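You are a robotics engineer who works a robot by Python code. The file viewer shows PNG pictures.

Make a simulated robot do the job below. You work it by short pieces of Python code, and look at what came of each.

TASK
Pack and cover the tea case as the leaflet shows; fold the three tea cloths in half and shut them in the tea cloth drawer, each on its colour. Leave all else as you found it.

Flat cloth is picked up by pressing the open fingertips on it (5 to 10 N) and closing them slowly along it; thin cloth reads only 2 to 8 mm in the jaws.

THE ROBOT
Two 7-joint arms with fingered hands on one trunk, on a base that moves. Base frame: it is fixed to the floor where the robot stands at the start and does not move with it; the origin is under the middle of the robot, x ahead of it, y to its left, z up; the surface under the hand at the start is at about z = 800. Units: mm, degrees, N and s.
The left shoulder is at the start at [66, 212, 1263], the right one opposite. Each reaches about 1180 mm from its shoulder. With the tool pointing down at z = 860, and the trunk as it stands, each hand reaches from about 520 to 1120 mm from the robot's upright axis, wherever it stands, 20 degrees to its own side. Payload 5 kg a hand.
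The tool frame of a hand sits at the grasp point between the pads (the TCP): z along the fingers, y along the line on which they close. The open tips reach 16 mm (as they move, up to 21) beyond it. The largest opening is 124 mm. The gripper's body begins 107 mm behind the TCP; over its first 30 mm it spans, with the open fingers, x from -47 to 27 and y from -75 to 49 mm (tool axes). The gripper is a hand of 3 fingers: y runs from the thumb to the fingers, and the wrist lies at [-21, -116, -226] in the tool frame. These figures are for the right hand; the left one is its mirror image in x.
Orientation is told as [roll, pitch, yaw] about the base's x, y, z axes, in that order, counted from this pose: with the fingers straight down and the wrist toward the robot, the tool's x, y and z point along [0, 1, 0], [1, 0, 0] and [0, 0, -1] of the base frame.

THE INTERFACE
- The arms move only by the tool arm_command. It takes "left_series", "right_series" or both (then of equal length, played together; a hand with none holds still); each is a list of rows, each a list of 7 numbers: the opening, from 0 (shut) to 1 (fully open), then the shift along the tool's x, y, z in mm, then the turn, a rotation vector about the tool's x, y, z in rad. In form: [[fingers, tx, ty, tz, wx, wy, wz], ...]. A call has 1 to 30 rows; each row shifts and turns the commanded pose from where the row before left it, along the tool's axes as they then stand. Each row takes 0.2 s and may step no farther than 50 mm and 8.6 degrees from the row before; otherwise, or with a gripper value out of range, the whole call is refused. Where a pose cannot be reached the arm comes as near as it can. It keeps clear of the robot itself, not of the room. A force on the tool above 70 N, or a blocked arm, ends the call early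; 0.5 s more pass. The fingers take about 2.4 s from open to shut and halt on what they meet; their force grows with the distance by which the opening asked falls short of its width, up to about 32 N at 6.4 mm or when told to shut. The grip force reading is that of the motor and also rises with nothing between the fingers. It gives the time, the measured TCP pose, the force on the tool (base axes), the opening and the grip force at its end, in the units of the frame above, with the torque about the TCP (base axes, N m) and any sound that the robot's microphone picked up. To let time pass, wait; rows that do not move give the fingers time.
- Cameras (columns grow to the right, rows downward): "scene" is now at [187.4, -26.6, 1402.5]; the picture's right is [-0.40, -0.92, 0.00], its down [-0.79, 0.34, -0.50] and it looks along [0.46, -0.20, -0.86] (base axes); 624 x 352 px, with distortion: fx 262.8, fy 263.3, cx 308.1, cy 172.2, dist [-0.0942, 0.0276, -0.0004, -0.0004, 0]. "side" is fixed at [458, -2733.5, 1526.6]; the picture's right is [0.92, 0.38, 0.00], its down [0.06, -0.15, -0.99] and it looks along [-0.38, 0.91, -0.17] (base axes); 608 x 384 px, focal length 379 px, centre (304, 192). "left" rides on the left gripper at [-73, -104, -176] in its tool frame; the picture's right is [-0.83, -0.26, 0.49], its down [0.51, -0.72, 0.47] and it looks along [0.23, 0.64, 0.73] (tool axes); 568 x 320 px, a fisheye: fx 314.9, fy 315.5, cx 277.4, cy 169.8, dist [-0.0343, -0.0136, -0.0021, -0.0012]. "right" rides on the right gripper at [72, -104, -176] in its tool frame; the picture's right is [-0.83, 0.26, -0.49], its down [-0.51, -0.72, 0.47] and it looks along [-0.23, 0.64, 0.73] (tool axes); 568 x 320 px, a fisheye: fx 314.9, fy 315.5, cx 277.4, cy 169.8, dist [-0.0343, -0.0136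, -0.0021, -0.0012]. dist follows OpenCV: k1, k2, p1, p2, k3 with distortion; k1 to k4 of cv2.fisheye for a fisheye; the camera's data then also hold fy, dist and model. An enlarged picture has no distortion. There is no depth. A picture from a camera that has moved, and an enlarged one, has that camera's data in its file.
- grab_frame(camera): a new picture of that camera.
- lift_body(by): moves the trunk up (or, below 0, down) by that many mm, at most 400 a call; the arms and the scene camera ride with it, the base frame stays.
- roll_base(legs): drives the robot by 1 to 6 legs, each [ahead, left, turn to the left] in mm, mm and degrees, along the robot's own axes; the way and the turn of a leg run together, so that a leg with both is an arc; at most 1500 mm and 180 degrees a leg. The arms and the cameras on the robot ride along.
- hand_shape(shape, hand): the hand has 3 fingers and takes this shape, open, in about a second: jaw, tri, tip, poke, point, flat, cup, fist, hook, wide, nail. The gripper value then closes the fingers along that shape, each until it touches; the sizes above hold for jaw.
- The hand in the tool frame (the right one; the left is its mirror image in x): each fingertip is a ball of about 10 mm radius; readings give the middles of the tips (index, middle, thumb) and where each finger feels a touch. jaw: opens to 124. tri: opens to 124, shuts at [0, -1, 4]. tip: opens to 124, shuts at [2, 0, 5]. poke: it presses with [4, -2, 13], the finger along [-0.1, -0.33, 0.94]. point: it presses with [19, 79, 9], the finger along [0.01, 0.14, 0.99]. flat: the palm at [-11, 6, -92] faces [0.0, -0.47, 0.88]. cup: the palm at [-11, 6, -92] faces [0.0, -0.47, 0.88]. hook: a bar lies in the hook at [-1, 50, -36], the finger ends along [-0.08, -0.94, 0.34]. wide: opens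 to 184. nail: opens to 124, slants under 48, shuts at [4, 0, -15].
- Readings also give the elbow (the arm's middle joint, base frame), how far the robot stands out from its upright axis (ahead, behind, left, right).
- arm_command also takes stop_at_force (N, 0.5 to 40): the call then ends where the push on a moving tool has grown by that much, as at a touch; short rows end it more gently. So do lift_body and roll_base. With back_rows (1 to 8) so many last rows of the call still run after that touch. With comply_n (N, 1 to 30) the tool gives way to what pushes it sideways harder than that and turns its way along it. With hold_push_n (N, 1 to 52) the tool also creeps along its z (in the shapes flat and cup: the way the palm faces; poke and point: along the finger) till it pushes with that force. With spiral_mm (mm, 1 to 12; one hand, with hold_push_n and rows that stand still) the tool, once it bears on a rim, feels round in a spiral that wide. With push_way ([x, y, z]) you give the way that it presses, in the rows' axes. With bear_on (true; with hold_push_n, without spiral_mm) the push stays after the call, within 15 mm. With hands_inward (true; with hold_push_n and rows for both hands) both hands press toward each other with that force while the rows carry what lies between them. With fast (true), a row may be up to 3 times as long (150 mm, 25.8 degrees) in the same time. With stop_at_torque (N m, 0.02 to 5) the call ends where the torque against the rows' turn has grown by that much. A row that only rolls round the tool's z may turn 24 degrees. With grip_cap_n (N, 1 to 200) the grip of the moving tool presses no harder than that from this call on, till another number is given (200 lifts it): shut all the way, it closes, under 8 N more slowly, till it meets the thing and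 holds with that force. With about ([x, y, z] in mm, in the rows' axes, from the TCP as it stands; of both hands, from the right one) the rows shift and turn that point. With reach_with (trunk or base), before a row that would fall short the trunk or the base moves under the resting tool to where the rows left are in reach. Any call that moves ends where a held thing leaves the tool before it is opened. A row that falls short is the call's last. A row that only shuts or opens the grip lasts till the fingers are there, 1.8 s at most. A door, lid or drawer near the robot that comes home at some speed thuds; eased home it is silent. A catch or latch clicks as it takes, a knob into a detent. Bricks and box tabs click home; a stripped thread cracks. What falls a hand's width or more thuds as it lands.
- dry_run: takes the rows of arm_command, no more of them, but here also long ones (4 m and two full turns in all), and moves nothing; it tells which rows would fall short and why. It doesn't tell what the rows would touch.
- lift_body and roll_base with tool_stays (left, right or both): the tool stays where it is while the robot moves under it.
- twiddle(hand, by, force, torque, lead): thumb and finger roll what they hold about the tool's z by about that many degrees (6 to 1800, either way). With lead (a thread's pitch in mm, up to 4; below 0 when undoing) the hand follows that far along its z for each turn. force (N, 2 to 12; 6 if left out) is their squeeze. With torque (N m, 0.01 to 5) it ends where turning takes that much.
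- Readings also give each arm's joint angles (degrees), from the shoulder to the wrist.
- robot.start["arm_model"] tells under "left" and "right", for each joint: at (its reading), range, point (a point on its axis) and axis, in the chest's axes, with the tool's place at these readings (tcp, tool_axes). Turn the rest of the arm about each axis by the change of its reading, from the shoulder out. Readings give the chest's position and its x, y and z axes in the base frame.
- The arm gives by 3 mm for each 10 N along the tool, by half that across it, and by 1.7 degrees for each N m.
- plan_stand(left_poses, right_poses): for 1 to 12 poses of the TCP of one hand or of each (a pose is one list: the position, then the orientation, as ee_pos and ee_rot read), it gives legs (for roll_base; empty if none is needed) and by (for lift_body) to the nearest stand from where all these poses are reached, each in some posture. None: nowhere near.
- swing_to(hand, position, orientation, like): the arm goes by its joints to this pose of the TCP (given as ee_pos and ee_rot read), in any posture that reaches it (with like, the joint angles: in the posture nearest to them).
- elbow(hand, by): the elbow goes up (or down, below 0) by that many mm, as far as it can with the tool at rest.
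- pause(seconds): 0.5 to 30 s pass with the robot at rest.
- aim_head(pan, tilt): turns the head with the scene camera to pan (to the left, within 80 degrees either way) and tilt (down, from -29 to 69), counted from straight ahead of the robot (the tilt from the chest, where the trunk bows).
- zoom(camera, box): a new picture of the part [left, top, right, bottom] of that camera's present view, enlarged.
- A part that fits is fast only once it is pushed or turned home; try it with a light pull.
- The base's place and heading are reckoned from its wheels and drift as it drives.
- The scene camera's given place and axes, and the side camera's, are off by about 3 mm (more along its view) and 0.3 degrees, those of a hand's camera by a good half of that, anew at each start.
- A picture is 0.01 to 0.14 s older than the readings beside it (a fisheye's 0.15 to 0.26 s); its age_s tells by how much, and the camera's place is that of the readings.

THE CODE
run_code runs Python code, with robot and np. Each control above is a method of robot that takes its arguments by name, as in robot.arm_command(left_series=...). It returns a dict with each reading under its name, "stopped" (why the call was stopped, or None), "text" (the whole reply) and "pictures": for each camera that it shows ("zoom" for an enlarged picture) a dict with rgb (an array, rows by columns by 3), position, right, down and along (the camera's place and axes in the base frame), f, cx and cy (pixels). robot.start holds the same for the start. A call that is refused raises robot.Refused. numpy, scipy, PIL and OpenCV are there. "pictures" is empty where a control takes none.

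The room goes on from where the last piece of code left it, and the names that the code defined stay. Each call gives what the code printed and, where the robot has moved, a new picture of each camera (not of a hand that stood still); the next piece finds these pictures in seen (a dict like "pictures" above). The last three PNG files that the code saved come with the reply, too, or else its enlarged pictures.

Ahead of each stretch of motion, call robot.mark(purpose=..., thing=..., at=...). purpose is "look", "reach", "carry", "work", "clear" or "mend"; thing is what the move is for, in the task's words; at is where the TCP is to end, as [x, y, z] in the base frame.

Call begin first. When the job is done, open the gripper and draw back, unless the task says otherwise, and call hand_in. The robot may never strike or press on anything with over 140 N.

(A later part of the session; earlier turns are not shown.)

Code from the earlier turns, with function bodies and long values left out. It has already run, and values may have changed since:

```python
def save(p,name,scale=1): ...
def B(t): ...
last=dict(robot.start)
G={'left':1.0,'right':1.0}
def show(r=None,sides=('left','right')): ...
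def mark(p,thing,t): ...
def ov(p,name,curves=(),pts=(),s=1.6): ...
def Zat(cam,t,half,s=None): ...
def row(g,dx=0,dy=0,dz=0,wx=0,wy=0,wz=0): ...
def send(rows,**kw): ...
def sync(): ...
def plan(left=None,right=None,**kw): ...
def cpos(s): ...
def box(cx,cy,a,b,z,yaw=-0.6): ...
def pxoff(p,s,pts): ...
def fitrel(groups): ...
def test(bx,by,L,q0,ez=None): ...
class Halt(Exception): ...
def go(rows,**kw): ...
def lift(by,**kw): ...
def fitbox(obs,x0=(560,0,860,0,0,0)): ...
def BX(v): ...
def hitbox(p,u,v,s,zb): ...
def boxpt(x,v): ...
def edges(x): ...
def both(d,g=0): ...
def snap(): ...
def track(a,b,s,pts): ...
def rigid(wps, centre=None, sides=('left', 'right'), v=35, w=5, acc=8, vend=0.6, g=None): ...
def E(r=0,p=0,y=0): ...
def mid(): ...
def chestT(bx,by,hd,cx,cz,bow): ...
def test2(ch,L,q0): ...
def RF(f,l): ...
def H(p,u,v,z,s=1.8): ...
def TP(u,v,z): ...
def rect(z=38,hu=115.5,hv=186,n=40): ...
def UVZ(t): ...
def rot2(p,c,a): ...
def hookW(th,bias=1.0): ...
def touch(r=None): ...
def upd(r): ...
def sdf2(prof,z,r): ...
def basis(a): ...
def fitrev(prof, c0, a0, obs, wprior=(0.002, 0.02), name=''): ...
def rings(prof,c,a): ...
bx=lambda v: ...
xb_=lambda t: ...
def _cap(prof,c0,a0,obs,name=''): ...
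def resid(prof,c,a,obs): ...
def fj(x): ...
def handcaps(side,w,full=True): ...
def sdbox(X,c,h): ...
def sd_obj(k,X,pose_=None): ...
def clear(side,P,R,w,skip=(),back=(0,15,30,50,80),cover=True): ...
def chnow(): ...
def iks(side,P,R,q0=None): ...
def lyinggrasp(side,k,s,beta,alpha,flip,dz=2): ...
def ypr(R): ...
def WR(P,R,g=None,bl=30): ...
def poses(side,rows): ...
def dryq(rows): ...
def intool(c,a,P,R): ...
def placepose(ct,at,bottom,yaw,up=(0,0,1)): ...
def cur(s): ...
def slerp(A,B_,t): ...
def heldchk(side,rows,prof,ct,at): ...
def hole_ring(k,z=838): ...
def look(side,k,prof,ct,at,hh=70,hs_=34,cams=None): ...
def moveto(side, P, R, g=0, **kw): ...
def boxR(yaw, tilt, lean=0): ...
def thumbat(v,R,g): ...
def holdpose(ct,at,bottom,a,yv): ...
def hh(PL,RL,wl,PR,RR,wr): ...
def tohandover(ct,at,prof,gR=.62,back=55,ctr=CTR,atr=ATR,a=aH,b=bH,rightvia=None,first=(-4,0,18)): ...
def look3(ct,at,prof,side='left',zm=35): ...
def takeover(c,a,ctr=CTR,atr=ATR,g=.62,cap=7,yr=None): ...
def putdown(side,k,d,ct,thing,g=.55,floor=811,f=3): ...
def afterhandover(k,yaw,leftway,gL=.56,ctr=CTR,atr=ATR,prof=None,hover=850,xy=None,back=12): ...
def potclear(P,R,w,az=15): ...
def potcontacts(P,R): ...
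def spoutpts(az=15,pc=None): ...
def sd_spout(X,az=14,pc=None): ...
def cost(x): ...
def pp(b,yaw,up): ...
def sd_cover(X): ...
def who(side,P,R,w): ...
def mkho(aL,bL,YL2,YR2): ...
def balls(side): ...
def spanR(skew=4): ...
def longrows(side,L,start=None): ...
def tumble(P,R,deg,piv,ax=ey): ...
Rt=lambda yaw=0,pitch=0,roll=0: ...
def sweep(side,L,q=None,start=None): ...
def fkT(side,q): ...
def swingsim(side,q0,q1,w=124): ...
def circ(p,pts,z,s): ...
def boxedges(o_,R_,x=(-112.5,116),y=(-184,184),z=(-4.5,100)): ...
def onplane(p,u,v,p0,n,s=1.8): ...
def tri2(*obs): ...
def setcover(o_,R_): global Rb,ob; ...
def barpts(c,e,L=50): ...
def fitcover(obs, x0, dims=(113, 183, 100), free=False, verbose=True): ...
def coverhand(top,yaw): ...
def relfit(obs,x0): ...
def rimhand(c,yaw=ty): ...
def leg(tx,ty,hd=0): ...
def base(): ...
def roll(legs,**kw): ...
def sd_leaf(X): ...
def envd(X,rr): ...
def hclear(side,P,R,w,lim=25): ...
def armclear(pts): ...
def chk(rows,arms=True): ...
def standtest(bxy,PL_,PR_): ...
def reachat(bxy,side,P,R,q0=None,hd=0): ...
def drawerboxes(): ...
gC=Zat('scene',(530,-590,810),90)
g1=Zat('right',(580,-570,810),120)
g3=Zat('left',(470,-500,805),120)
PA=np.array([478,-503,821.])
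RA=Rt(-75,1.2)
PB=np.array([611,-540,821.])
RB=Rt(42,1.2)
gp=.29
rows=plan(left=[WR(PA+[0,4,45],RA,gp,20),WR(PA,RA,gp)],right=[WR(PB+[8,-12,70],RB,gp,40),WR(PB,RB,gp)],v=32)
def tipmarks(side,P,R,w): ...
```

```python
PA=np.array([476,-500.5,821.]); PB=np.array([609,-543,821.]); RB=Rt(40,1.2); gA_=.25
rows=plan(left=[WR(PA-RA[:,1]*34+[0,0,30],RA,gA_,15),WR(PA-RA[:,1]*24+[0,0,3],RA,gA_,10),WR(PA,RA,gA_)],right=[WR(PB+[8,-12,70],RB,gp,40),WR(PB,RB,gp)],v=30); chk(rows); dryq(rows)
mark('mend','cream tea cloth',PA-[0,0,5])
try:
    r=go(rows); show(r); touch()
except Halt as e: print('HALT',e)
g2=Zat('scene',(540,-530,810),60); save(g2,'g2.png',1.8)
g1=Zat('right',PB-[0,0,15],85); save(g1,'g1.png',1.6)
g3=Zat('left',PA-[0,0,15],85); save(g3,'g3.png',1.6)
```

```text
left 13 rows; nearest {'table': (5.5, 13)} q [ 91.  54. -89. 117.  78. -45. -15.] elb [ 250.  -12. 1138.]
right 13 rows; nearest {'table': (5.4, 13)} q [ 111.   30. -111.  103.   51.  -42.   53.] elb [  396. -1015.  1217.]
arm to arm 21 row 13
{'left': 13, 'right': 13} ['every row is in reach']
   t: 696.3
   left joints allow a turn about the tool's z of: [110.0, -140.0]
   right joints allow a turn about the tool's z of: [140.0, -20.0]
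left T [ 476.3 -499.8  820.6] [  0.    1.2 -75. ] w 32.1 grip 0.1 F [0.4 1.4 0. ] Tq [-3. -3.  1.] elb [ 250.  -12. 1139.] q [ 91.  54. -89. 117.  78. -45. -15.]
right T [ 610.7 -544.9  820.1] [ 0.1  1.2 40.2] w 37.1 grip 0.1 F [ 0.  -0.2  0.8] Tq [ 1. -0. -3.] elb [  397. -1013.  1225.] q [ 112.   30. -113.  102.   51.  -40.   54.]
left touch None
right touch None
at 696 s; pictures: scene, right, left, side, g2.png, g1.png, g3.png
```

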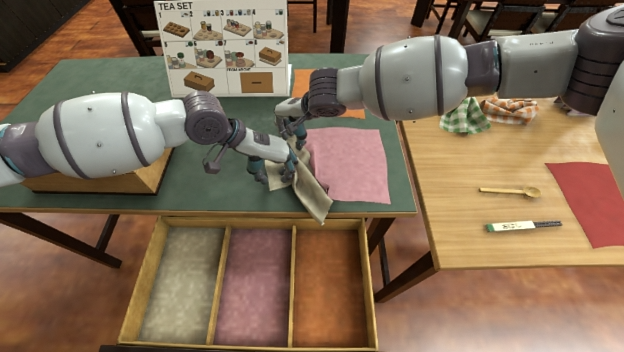

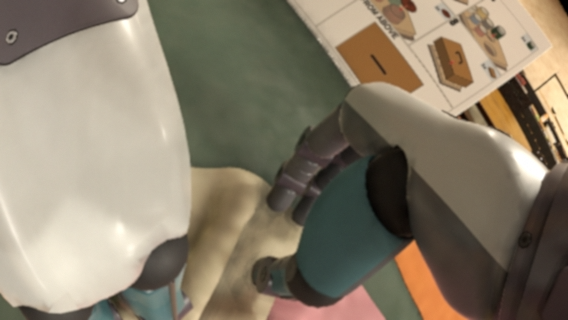

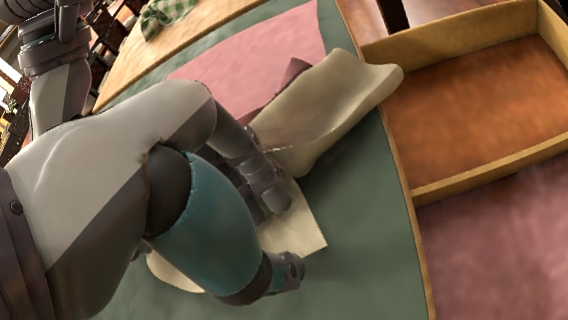

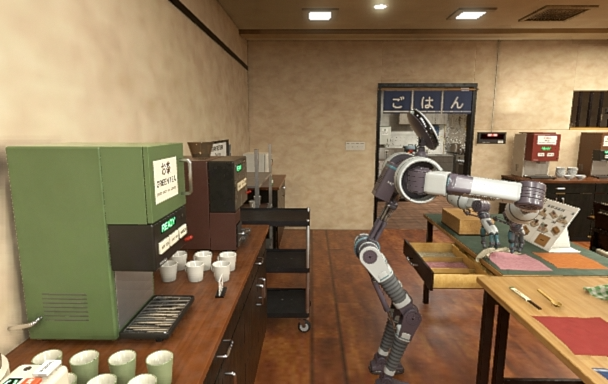

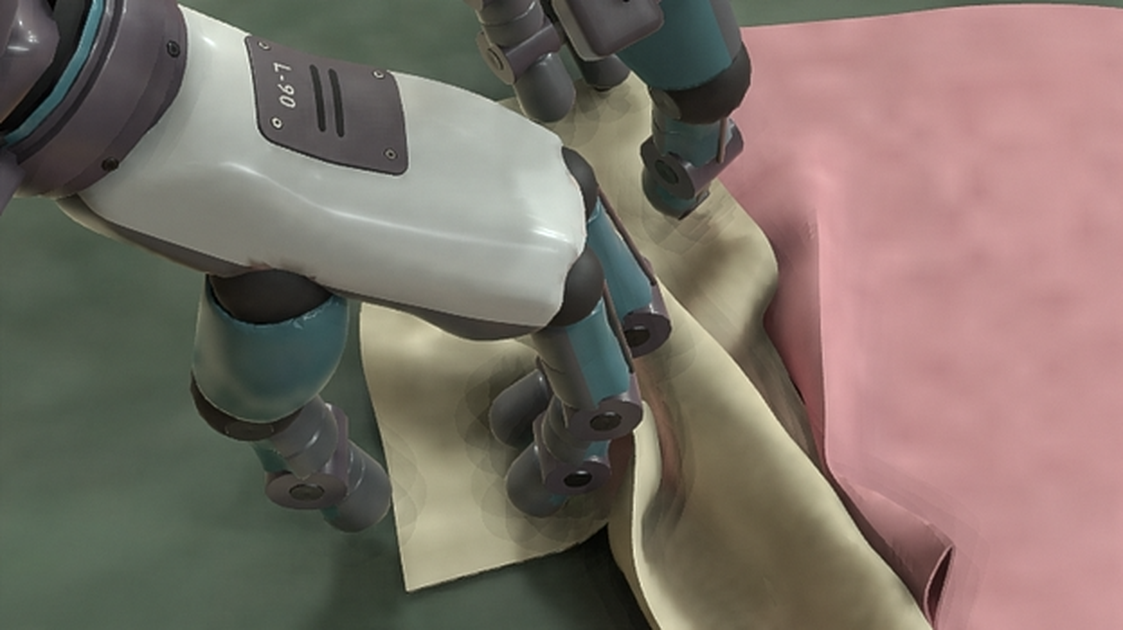

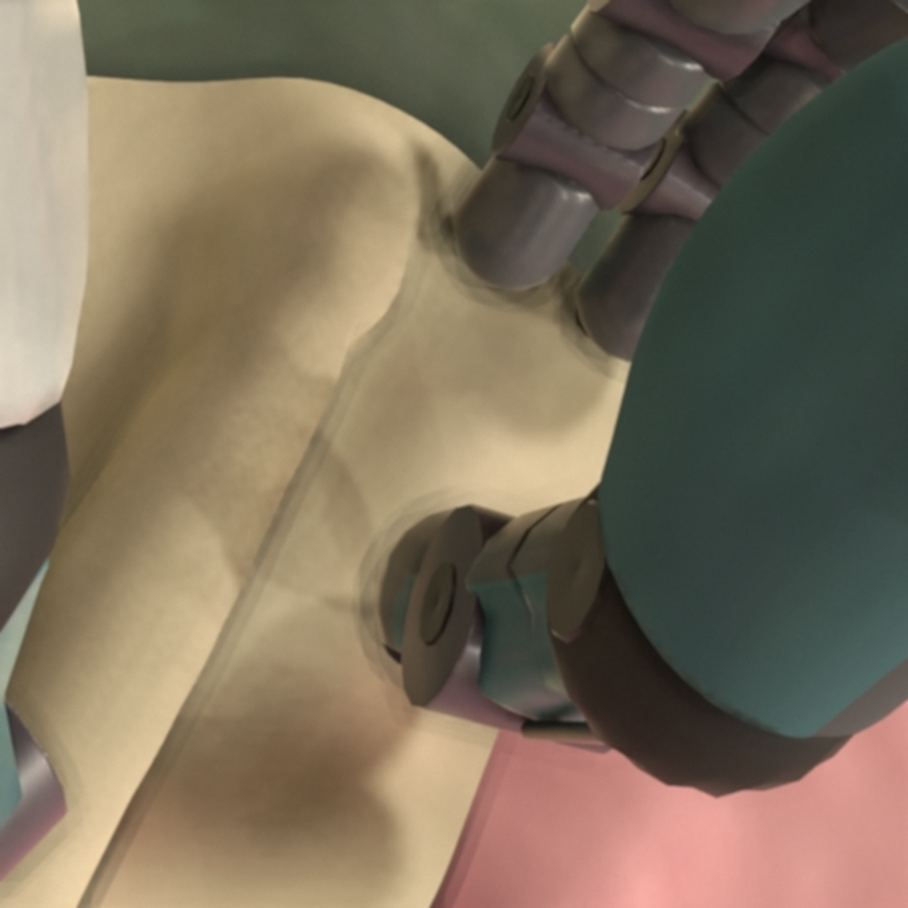

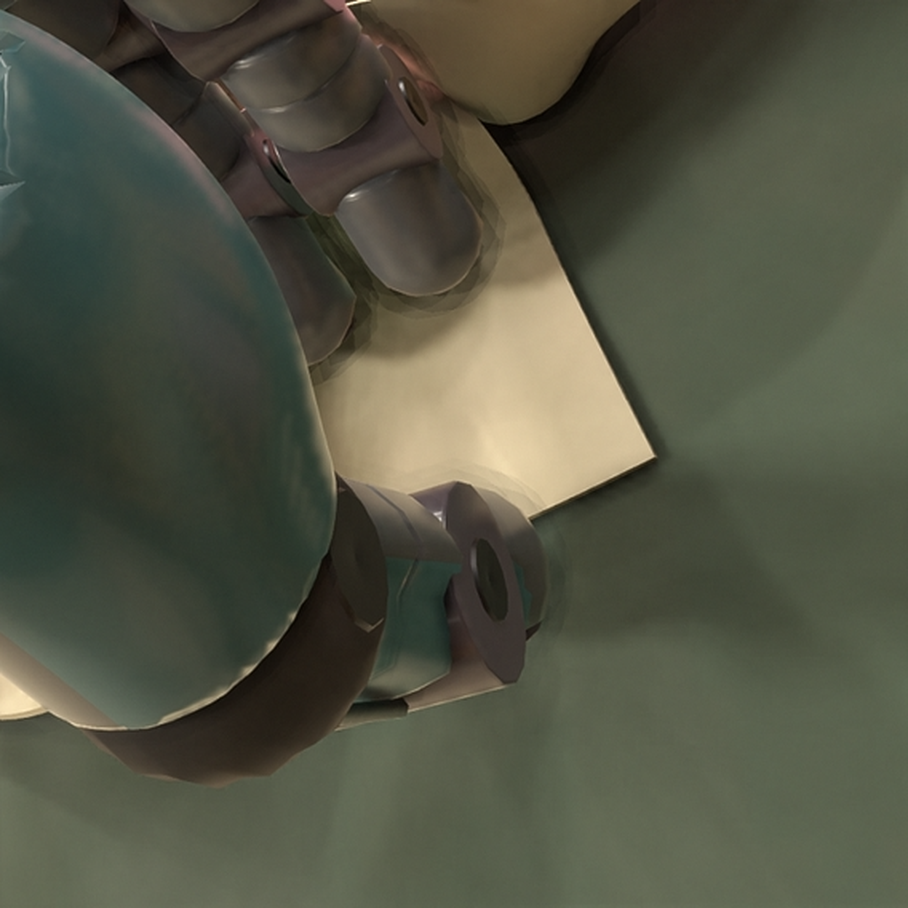

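```python
A1,A2=H(g2,405,591,801.5),H(g2,385,440,801.5); print(A1,A2,H(g3,655,458,801.5,1.6),H(g3,535,516,801.5,1.6),H(g3,520,175,801.5,1.6))
P,R=cur('left'); th=P+R@np.array(last['left_fingertips'][2]); print(th,last['left_fingertips'])
for a_,b_2 in ((A1,A2),(H(g3,655,458,801.5,1.6),H(g3,535,516,801.5,1.6))):
    e=(b_2-a_)/np.linalg.norm(b_2-a_); n=np.array([e[1],-e[0],0]); print('thumb inside by',(th-a_)@n,'along',(th-a_)@e)
print([ (cur('right')[0]+cur('right')[1]@np.array(t)).round() for t in last['right_fingertips']], H(g2,632,72,801.5), H(g2,500,102,801.5))
```

```text
[ 447.8 -487.4  801.5] [ 500.1 -477.   801.5] [ 445.6 -490.   801.5] [ 464.8 -485.5  801.5] [ 461.7 -541.2  801.5]
[ 469.9 -473.9  818.6] [[-8.0, 24.4, 4.9], [16.7, 25.1, 4.8], [0.5, -26.7, 2.6]]
thumb inside by -9.013100019701538 along 24.300535693114192
thumb inside by -10.132493046418922 along 27.403780192069245
[array([ 627., -521.,  815.]), array([ 642., -539.,  814.]), array([ 588., -564.,  818.])] [ 648.2 -546.6  801.5] [ 634.8 -503.2  801.5]
at 696 s; pictures: none, as the robot has not moved
```

```python
r=go({'left':[row(.21,0,6,0),row(.18,0,5,0)],'right':[row(gp,1,-1,0),row(gp,1,-1,0)]})
r=send({'left':[row(.18)]*5,'right':[row(gp)]*5},hold_push_n=7,grip_cap_n=25); show(r); touch()
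g3=Zat('left',PA-[0,10,15],85); save(g3,'g3.png',1.6)
g1=Zat('right',PB-[0,0,15],85); save(g1,'g1.png',1.6)
```

```text
t: 698.8
   left joints allow a turn about the tool's z of: [100.0, -110.0]
   right joints allow a turn about the tool's z of: [40.0, -20.0]
left T [ 479.4 -511.9  816.3] [  0.    0.8 -74.9] w 22.6 grip 0.1 F [-0.3 -0.2  6.7] Tq [-9. -3.  1.] elb [ 256.  -18. 1132.] q [ 91.  53. -89. 116.  77. -45. -14.]
right T [ 607.6 -543.7  816.4] [-0.1  0.8 40. ] w 36.6 grip 0.0 F [ 1.4 -1.7  8.2] Tq [ 10. -14.  -3.] elb [  398. -1015.  1220.] q [ 111.   30. -112.  102.   50.  -40.   54.]
left touch [None, None, [-5.6, -27.6, 17.0]]
right touch [[13.7, 28.1, 16.3], None, None]
at 699 s; pictures: scene, right, left, side, g3.png, g1.png
```

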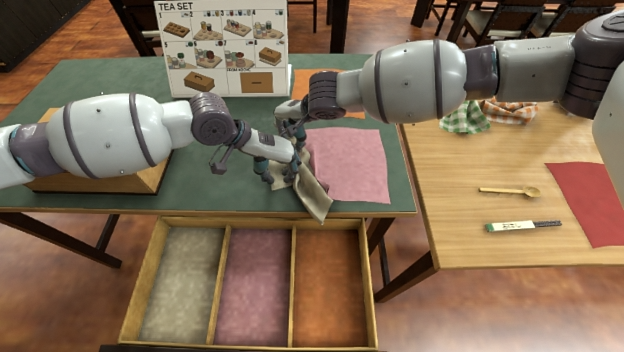

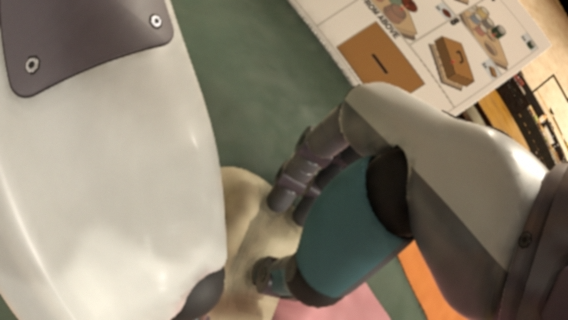

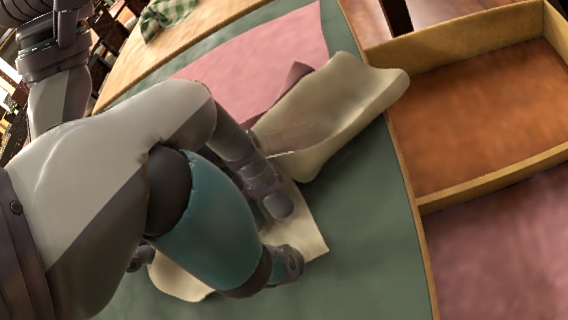

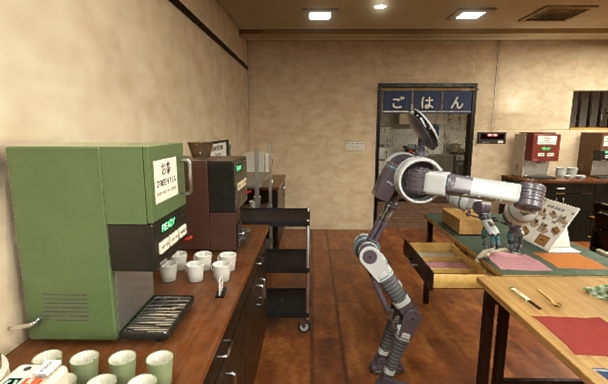

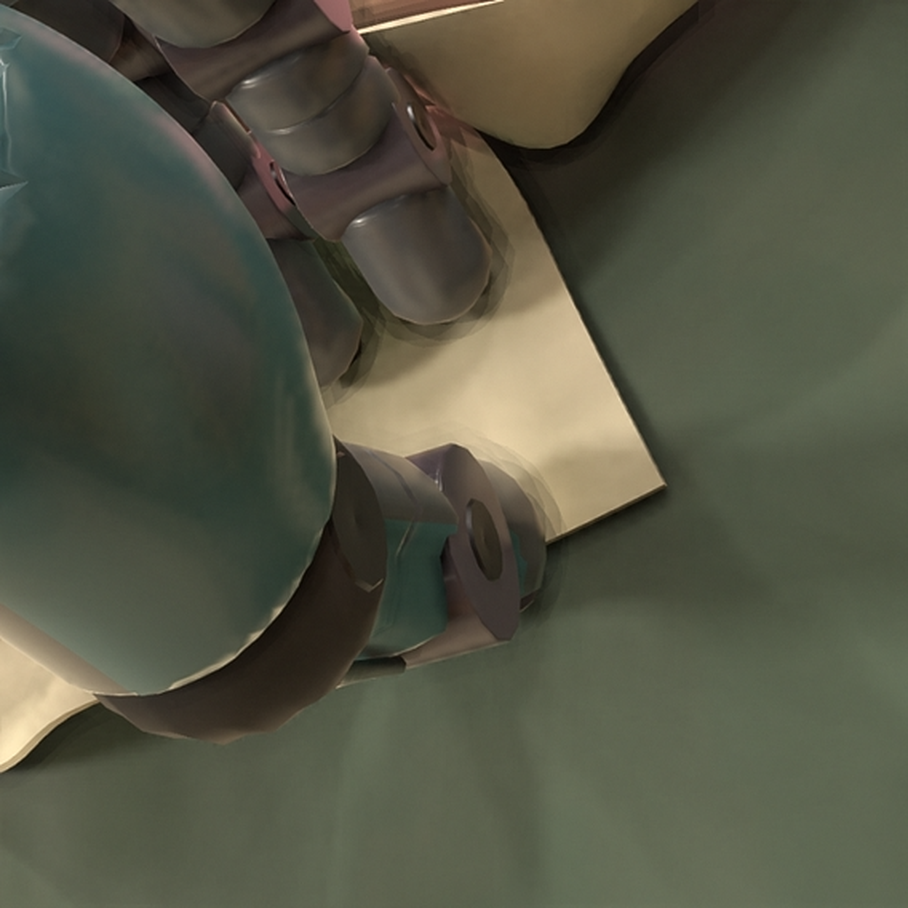

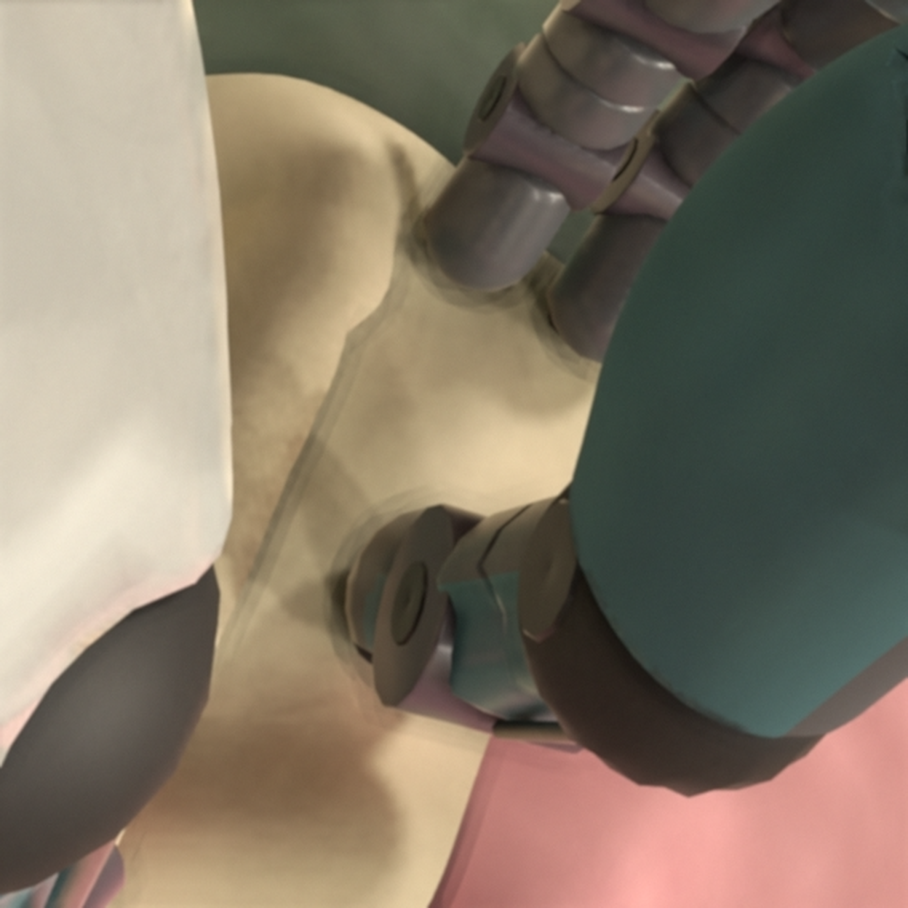

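```python
def pinchrows(g0,n=8,lev=0):
    out=[]
    for i in range(n): out.append([float(g0*(1-(i+1)/n)),0,0,0,float(np.radians(lev)) if i==0 else 0,0,0])
    return out+[row(0)]*4
# a turn about the tool's x by -0.7 degrees lowers the thumb
print((Rt(0,0).T@Rt(0,-1))[2,1])
sgn=np.sign((Rt(0,0).T@Rt(0,-1))[2,1])
r=send({'left':pinchrows(.18,8,.7*sgn),'right':pinchrows(gp,8,.8*sgn)},hold_push_n=7); show(r); touch(); print(last['left_fingertips'],last['right_fingertips'])
g3=Zat('left',PA-[0,10,15],85); save(g3,'g3.png',1.6)
g1=Zat('right',PB-[0,0,15],85); save(g1,'g1.png',1.6)
g2=Zat('scene',(540,-530,810),60); save(g2,'g2.png',1.8)
```

```text
-0.01745240643728351
   t: 703.1
   left joints allow a turn about the tool's z of: [100.0, -130.0]
   right joints allow a turn about the tool's z of: [40.0, -20.0]
left T [ 479.1 -510.4  815.1] [  0.1   0.4 -75. ] w 4.7 grip 24.8 F [-2.2 -1.3  6.7] Tq [-9.  4. -3.] elb [ 260.  -17. 1132.] q [ 90.  53. -89. 116.  77. -44. -14.]
right T [ 607.2 -543.4  814. ] [-0.   0.2 40. ] w 6.9 grip 24.9 F [-0.5 -0.6  6.8] Tq [ 7. -2. -5.] elb [  395. -1018.  1219.] q [ 111.   30. -112.  103.   48.  -40.   55.]
left touch None
right touch None
[[-8.4, 11.3, 4.0], [14.0, 7.6, 1.9], [-0.8, -7.1, 2.2]] [[8.5, 10.8, 4.1], [-15.1, 9.0, 2.1], [0.3, -5.7, 0.7]]
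at 703 s; pictures: scene, right, left, side, g3.png, g1.png, g2.png
```

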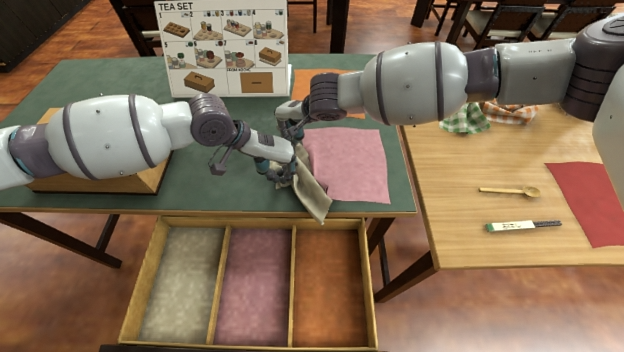

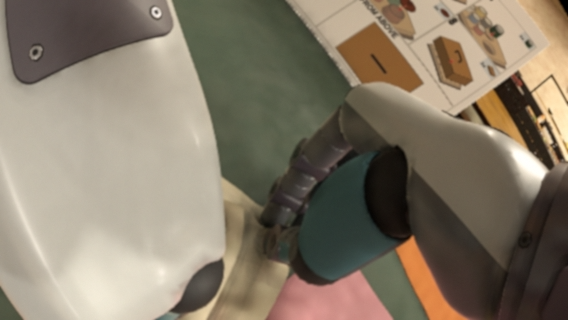

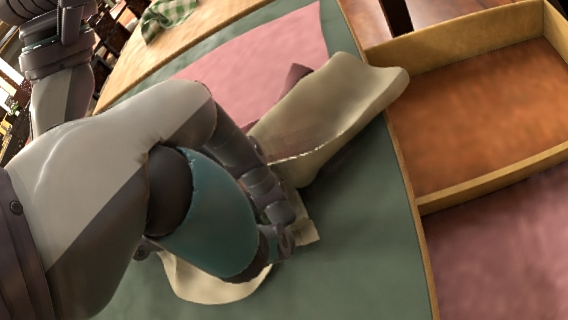

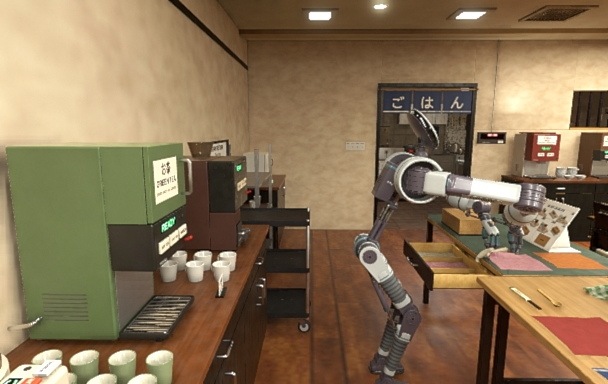

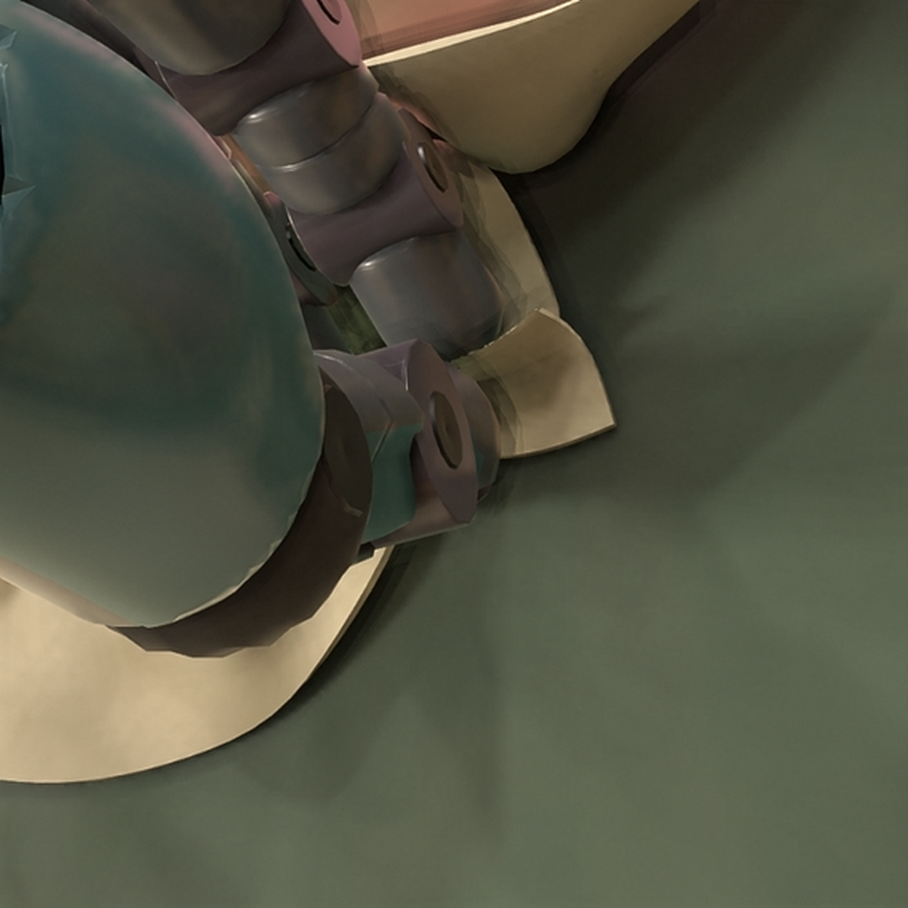

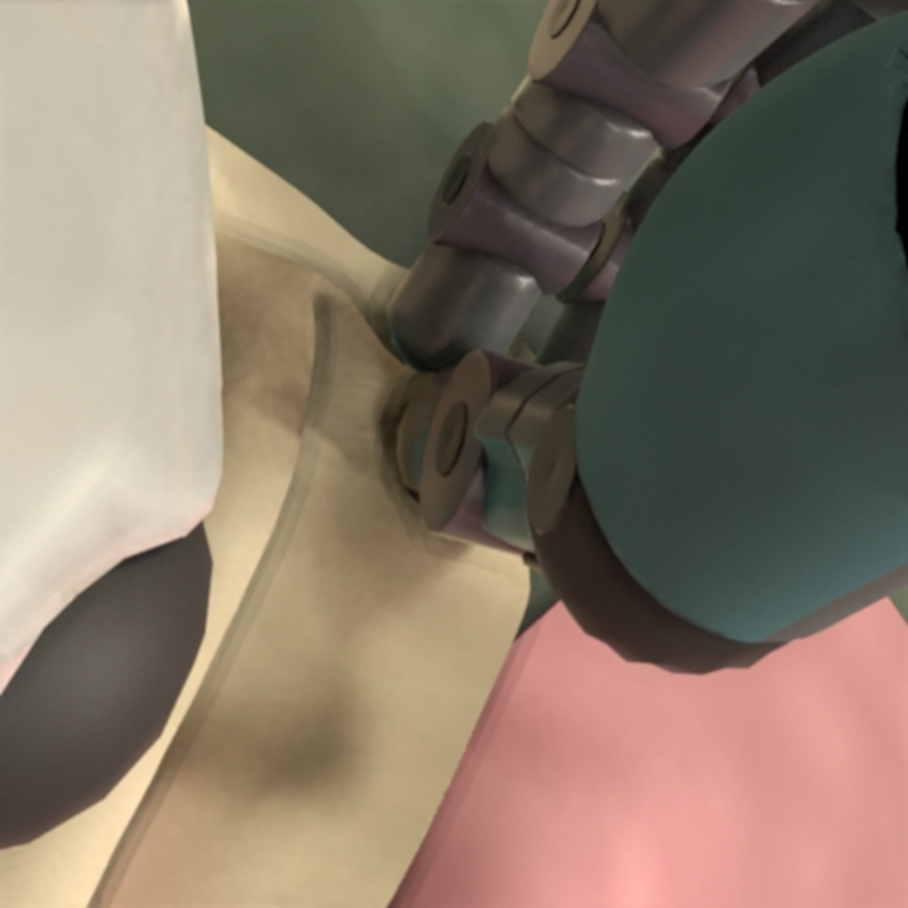

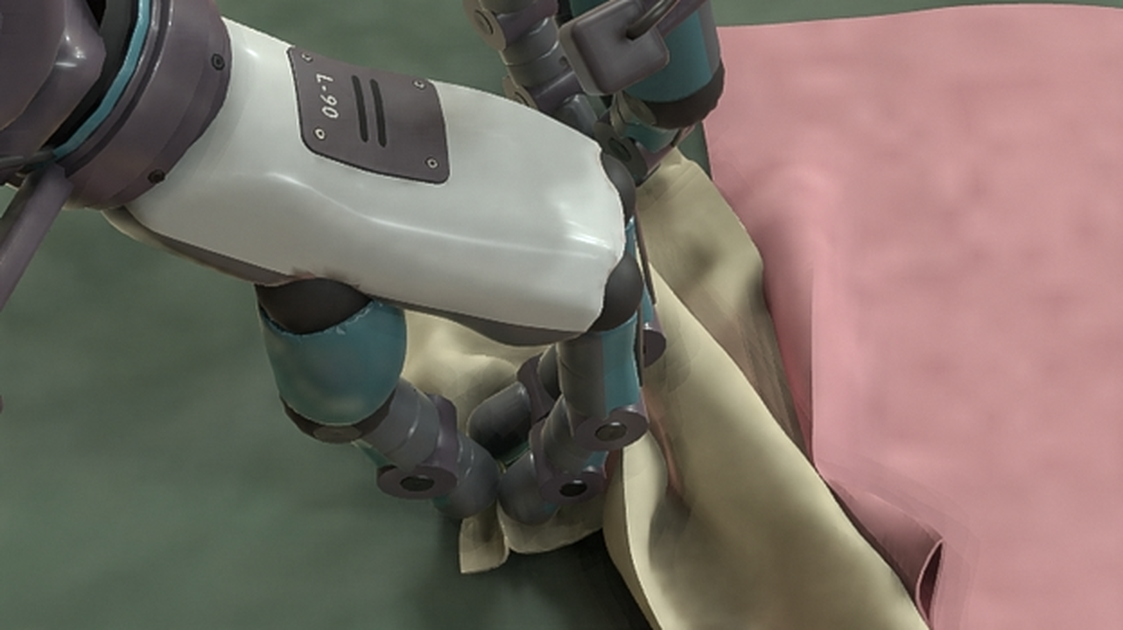

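```python
sync(); G['left']=0; G['right']=0; PL,RL=cur('left'); PR,RR=cur('right')
rows=plan(left=[WR(PL+[0,0,25],RL,0,10),WR((465,-490,930),Rt(-83),0,40),WR((455,-470,1062),Rt(-88),0)],right=[WR(PR+[0,0,25],RR,0,10),WR((640,-505,930),Rt(75),0,40),WR((655,-470,1062),Rt(92),0)],v=20,w=5,acc=5); chk(rows); dryq(rows)
print([round(float(np.linalg.norm(a[0]-b[0]))) for a,b in zip(poses('left',rows['left']),poses('right',rows['right']))])
mark('mend','cream tea cloth',(455,-470,1062))
try:
    r=go(rows); show(r)
except Halt as e: print('HALT',e)
g2=Zat('scene',(555,-500,920),110); save(g2,'g2.png',1.8)
g3=Zat('side',(555,-480,930),52); save(g3,'g3.png',1.8)
```

```text
left 20 rows; nearest {'table': (4.1, 1)} q [107.  60. -77. 122. 107. -64. -29.] elb [ 235.   17. 1233.]
right 20 rows; nearest {'table': (4.0, 1)} q [119.  22. -93.  81. 116. -59. -39.] elb [ 424. -946. 1292.]
arm to arm 14 row 1
{'left': 20, 'right': 20} ['every row is in reach']
[132, 132, 134, 139, 145, 152, 159, 165, 171, 176, 181, 184, 187, 190, 193, 195, 197, 198, 199, 200]
   t: 707.6
   left joints allow a turn about the tool's z of: [170.0, -170.0]
   right joints allow a turn about the tool's z of: [220.0, -130.0]
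left T [ 456.5 -471.1 1059.4] [ -0.2  -0.1 -88.1] w 1.3 grip 25.1 F [ 7.6 -0.2  0.6] Tq [ 1. -7. -2.] elb [ 234.   16. 1232.] q [107.  60. -77. 122. 107. -64. -29.]
right T [ 651.8 -468.  1060. ] [ 0.1  0.3 92.4] w 1.7 grip 25.1 F [-7.9 -0.3 -0.1] Tq [-1.  4. -5.] elb [ 425. -945. 1310.] q [121.  22. -96.  82. 119. -57. -40.]
at 710 s; pictures: scene, right, left, side, g2.png, g3.png
```

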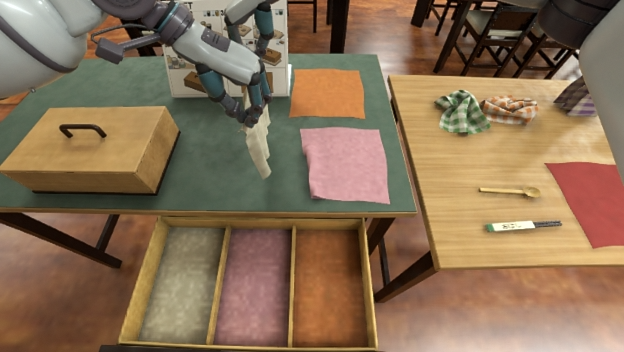

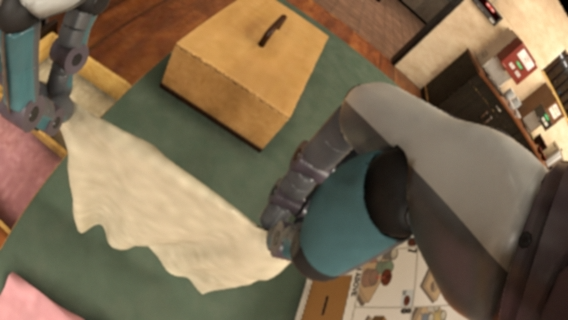

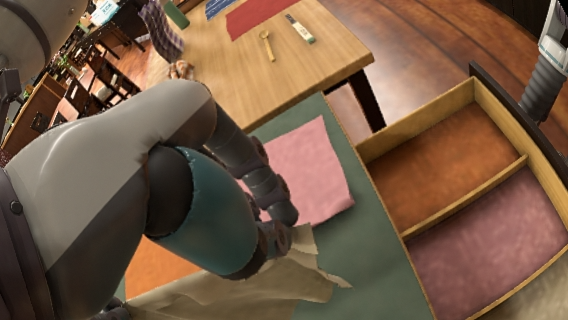

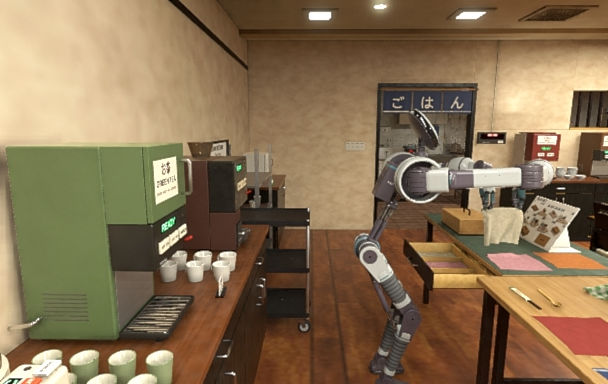

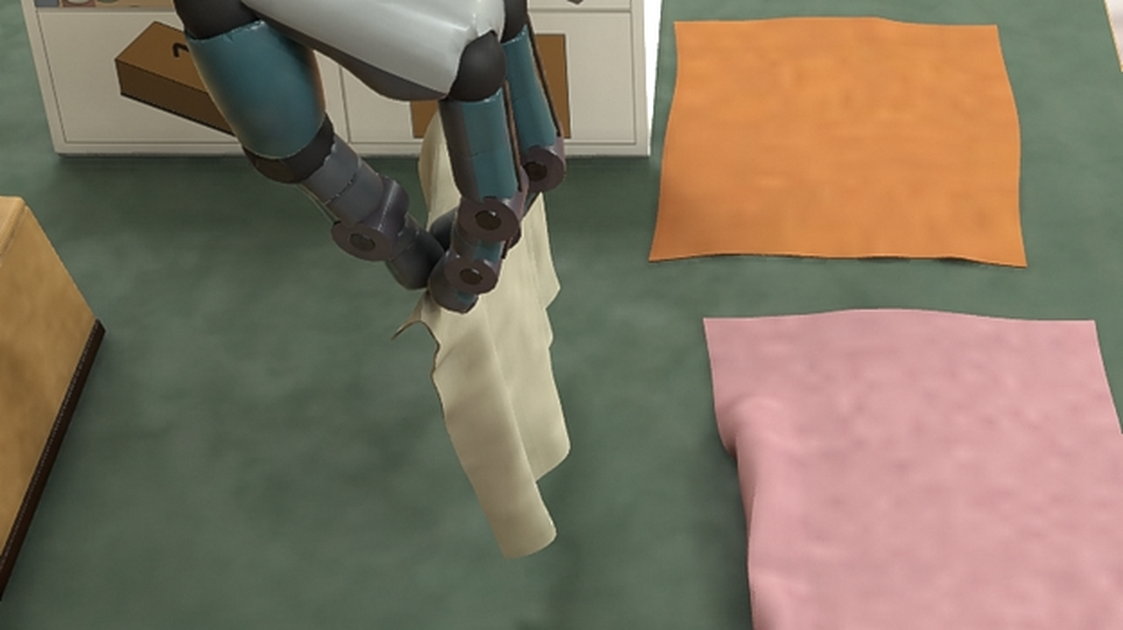

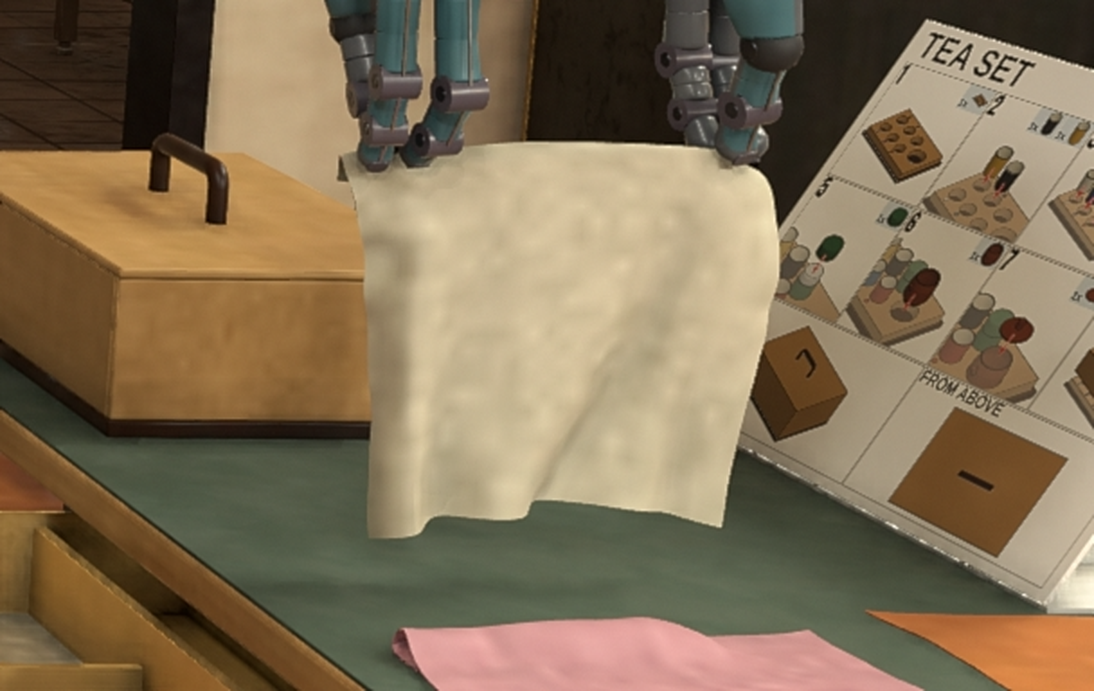

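```python
sync(); G['left']=0; G['right']=0; PL,RL=cur('left'); PR,RR=cur('right')
def pair(pts,xl,xr,RL,RR,g=0,bl=15):
    return dict(left=[WR((xl,y,z),RL,g,bl) for y,z in pts],right=[WR((xr,y,z),RR,g,bl) for y,z in pts])
rows=plan(**pair([(-498,1034),(-480,1005),(-285,835),(-256,823)],458,649,Rt(-89),Rt(91)),v=17,acc=4); chk(rows); dryq(rows)
mark('mend','cream tea cloth',(458,-256,823))
try:
    r=go(rows); show(r)
except Halt as e: print('HALT',e)
g2=Zat('scene',(555,-380,810),90); save(g2,'g2.png',1.8)
g3=Zat('side',(555,-380,830),45); save(g3,'g3.png',1.8)
```

```text
left 26 rows; nearest {'table': (8.0, 26)} q [ 87.  74. -84. 108. 113. -55. -71.] elb [ 114.   72. 1189.]
right 26 rows; nearest {'table': (8.0, 26), 'case': (12.4, 26)} q [ 104.   -5. -101.   54.  112.  -45.  -44.] elb [ 431. -725. 1163.]
arm to arm 102 row 26
{'left': 26, 'right': 26} ['every row is in reach']
   t: 715.6
   left joints allow a turn about the tool's z of: [140.0, -200.0]
   right joints allow a turn about the tool's z of: [130.0, -30.0]
left T [ 457.1 -255.2  824. ] [  0.    0.1 -88.9] w 1.3 grip 25.4 F [ 5.7 -0.2  1.1] Tq [ 2. -5.  0.] elb [ 114.   73. 1187.] q [ 86.  74. -82. 108. 112. -55. -70.]
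right T [ 651.3 -255.   822.3] [ 0.2 -0.4 91. ] w 1.7 grip 25.5 F [-6.6  0.5 -0.2] Tq [ 2. -1. -1.] elb [ 428. -725. 1141.] q [101.  -5. -95.  53. 106. -48. -43.]
at 716 s; pictures: scene, right, left, side, g2.png, g3.png
```

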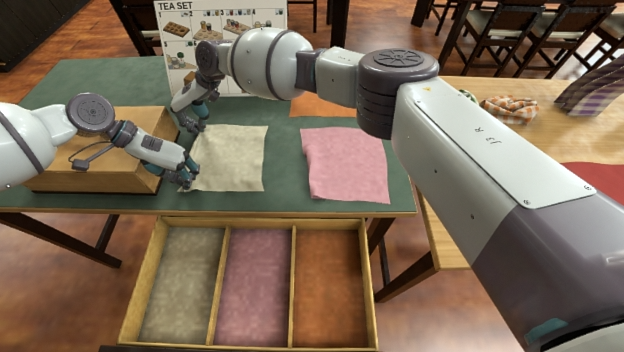

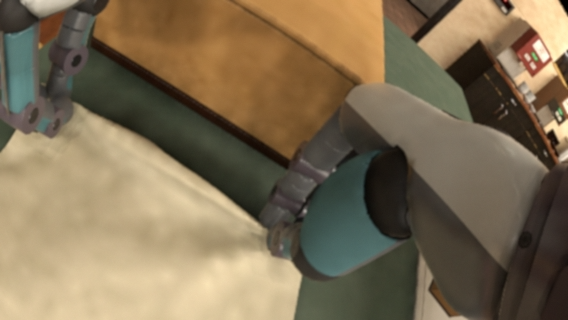

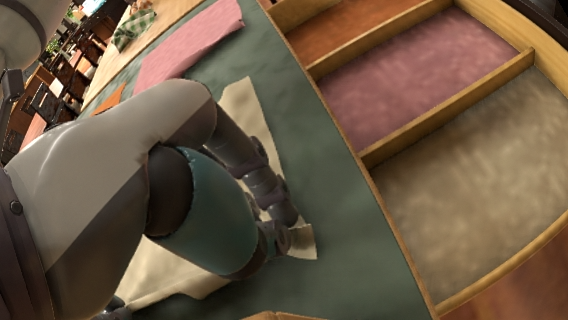

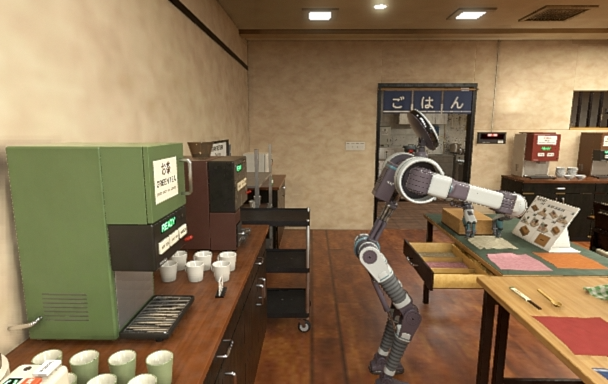

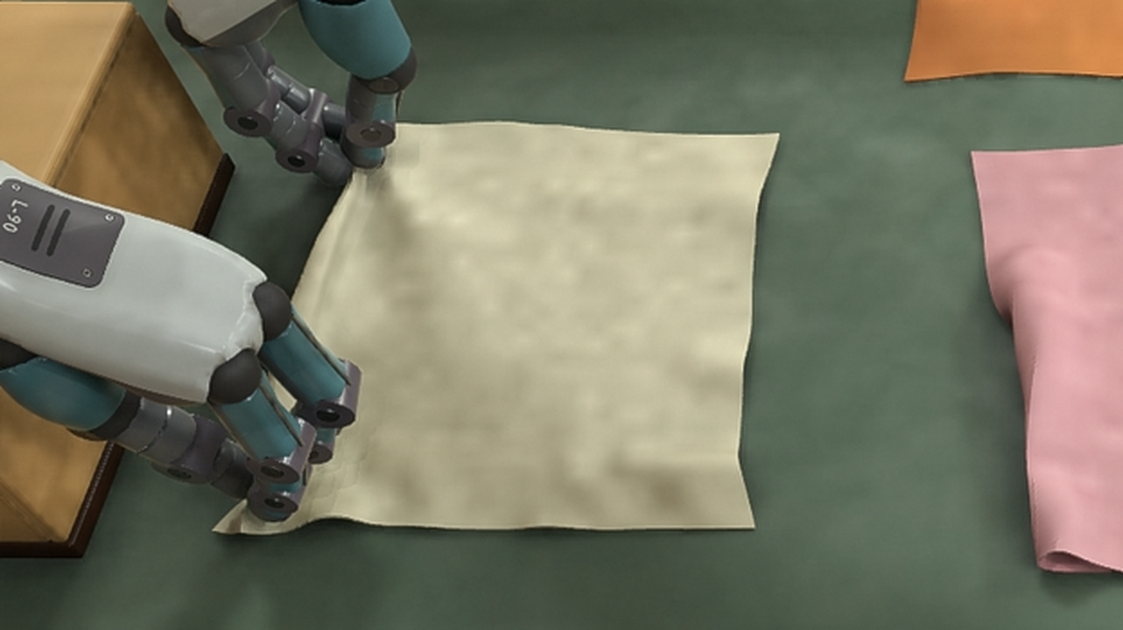

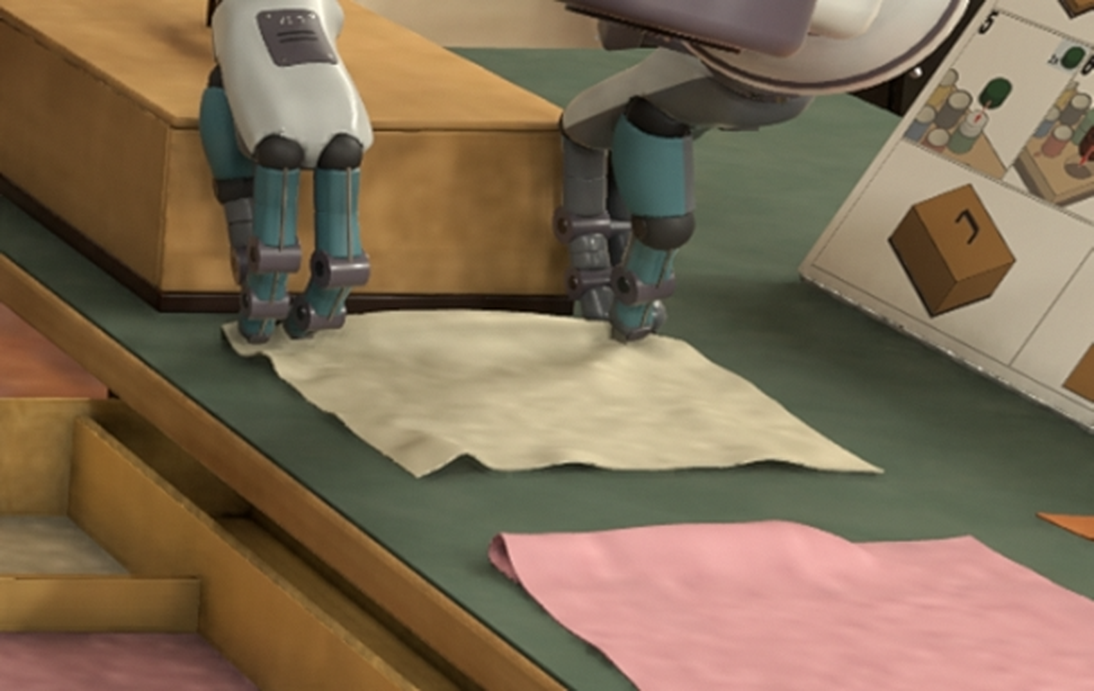

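```python
mark('clear','cream tea cloth',(458,-345,850))
r=send({'left':[row(.17)],'right':[row(.14)]}); show(r); touch()
sync(); G['left']=.17; G['right']=.14; PL,RL=cur('left'); PR,RR=cur('right')
rows=plan(left=[WR(PL+[0,0,32],RL,.18,10),WR((458,-343,856),Rt(-90),.33)],right=[WR(PR+[0,-3,32],RR,.14,10),WR((650,-343,856),Rt(90),.33)],v=22,acc=6); chk(rows); dryq(rows)
try:
    r=go(rows); show(r)
except Halt as e: print('HALT',e)
g2=Zat('scene',(555,-350,810),80); save(g2,'g2.png',1.8)
g1=Zat('right',(590,-330,802),140); save(g1,'g1.png',1.6)
g3=Zat('left',(450,-350,802),140); save(g3,'g3.png',1.6)
```

```text
t: 717.5
   left joints allow a turn about the tool's z of: [140.0, -200.0]
   right joints allow a turn about the tool's z of: [130.0, -30.0]
left T [ 458.7 -256.3  824.6] [ -0.2   0.2 -88.7] w 22.4 grip 0.0 F [-0.4  0.2 -1.2] Tq [-2. -5.  2.] elb [ 114.   69. 1189.] q [ 86.  74. -82. 108. 112. -56. -70.]
right T [ 648.5 -255.5  823.7] [ 0.3 -0.4 91.1] w 16.7 grip 0.1 F [-0.5  0.  -0.5] Tq [1. 0. 1.] elb [ 425. -727. 1141.] q [101.  -5. -95.  53. 106. -48. -43.]
left touch None
right touch None
left 10 rows; nearest {'table': (14.7, 1)} q [ 89.  69. -82. 114. 106. -55. -57.] elb [ 152.   56. 1178.]
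right 10 rows; nearest {'table': (13.9, 1), 'case': (6.5, 1)} q [104.   7. -96.  68. 104. -48. -38.] elb [ 439. -826. 1167.]
arm to arm 101 row 10
{'left': 10, 'right': 10} ['every row is in reach']
   t: 720.0
   left joints allow a turn about the tool's z of: [150.0, -180.0]
   right joints allow a turn about the tool's z of: [180.0, -60.0]
left T [ 456.2 -341.8  854.8] [  0.4  -0.2 -89.8] w 39.9 grip 0.1 F [0.4 0.2 0.1] Tq [-2.  3.  0.] elb [ 152.   56. 1180.] q [ 89.  70. -82. 114. 106. -54. -58.]
right T [ 653.4 -343.9  855.7] [-0.4  0.  89.7] w 39.1 grip 0.1 F [-0.1  0.4 -0.2] Tq [ 0.  1. -1.] elb [ 437. -828. 1167.] q [104.   7. -96.  68. 104. -48. -38.]
at 720 s; pictures: scene, right, left, side, g2.png, g1.png, g3.png
```

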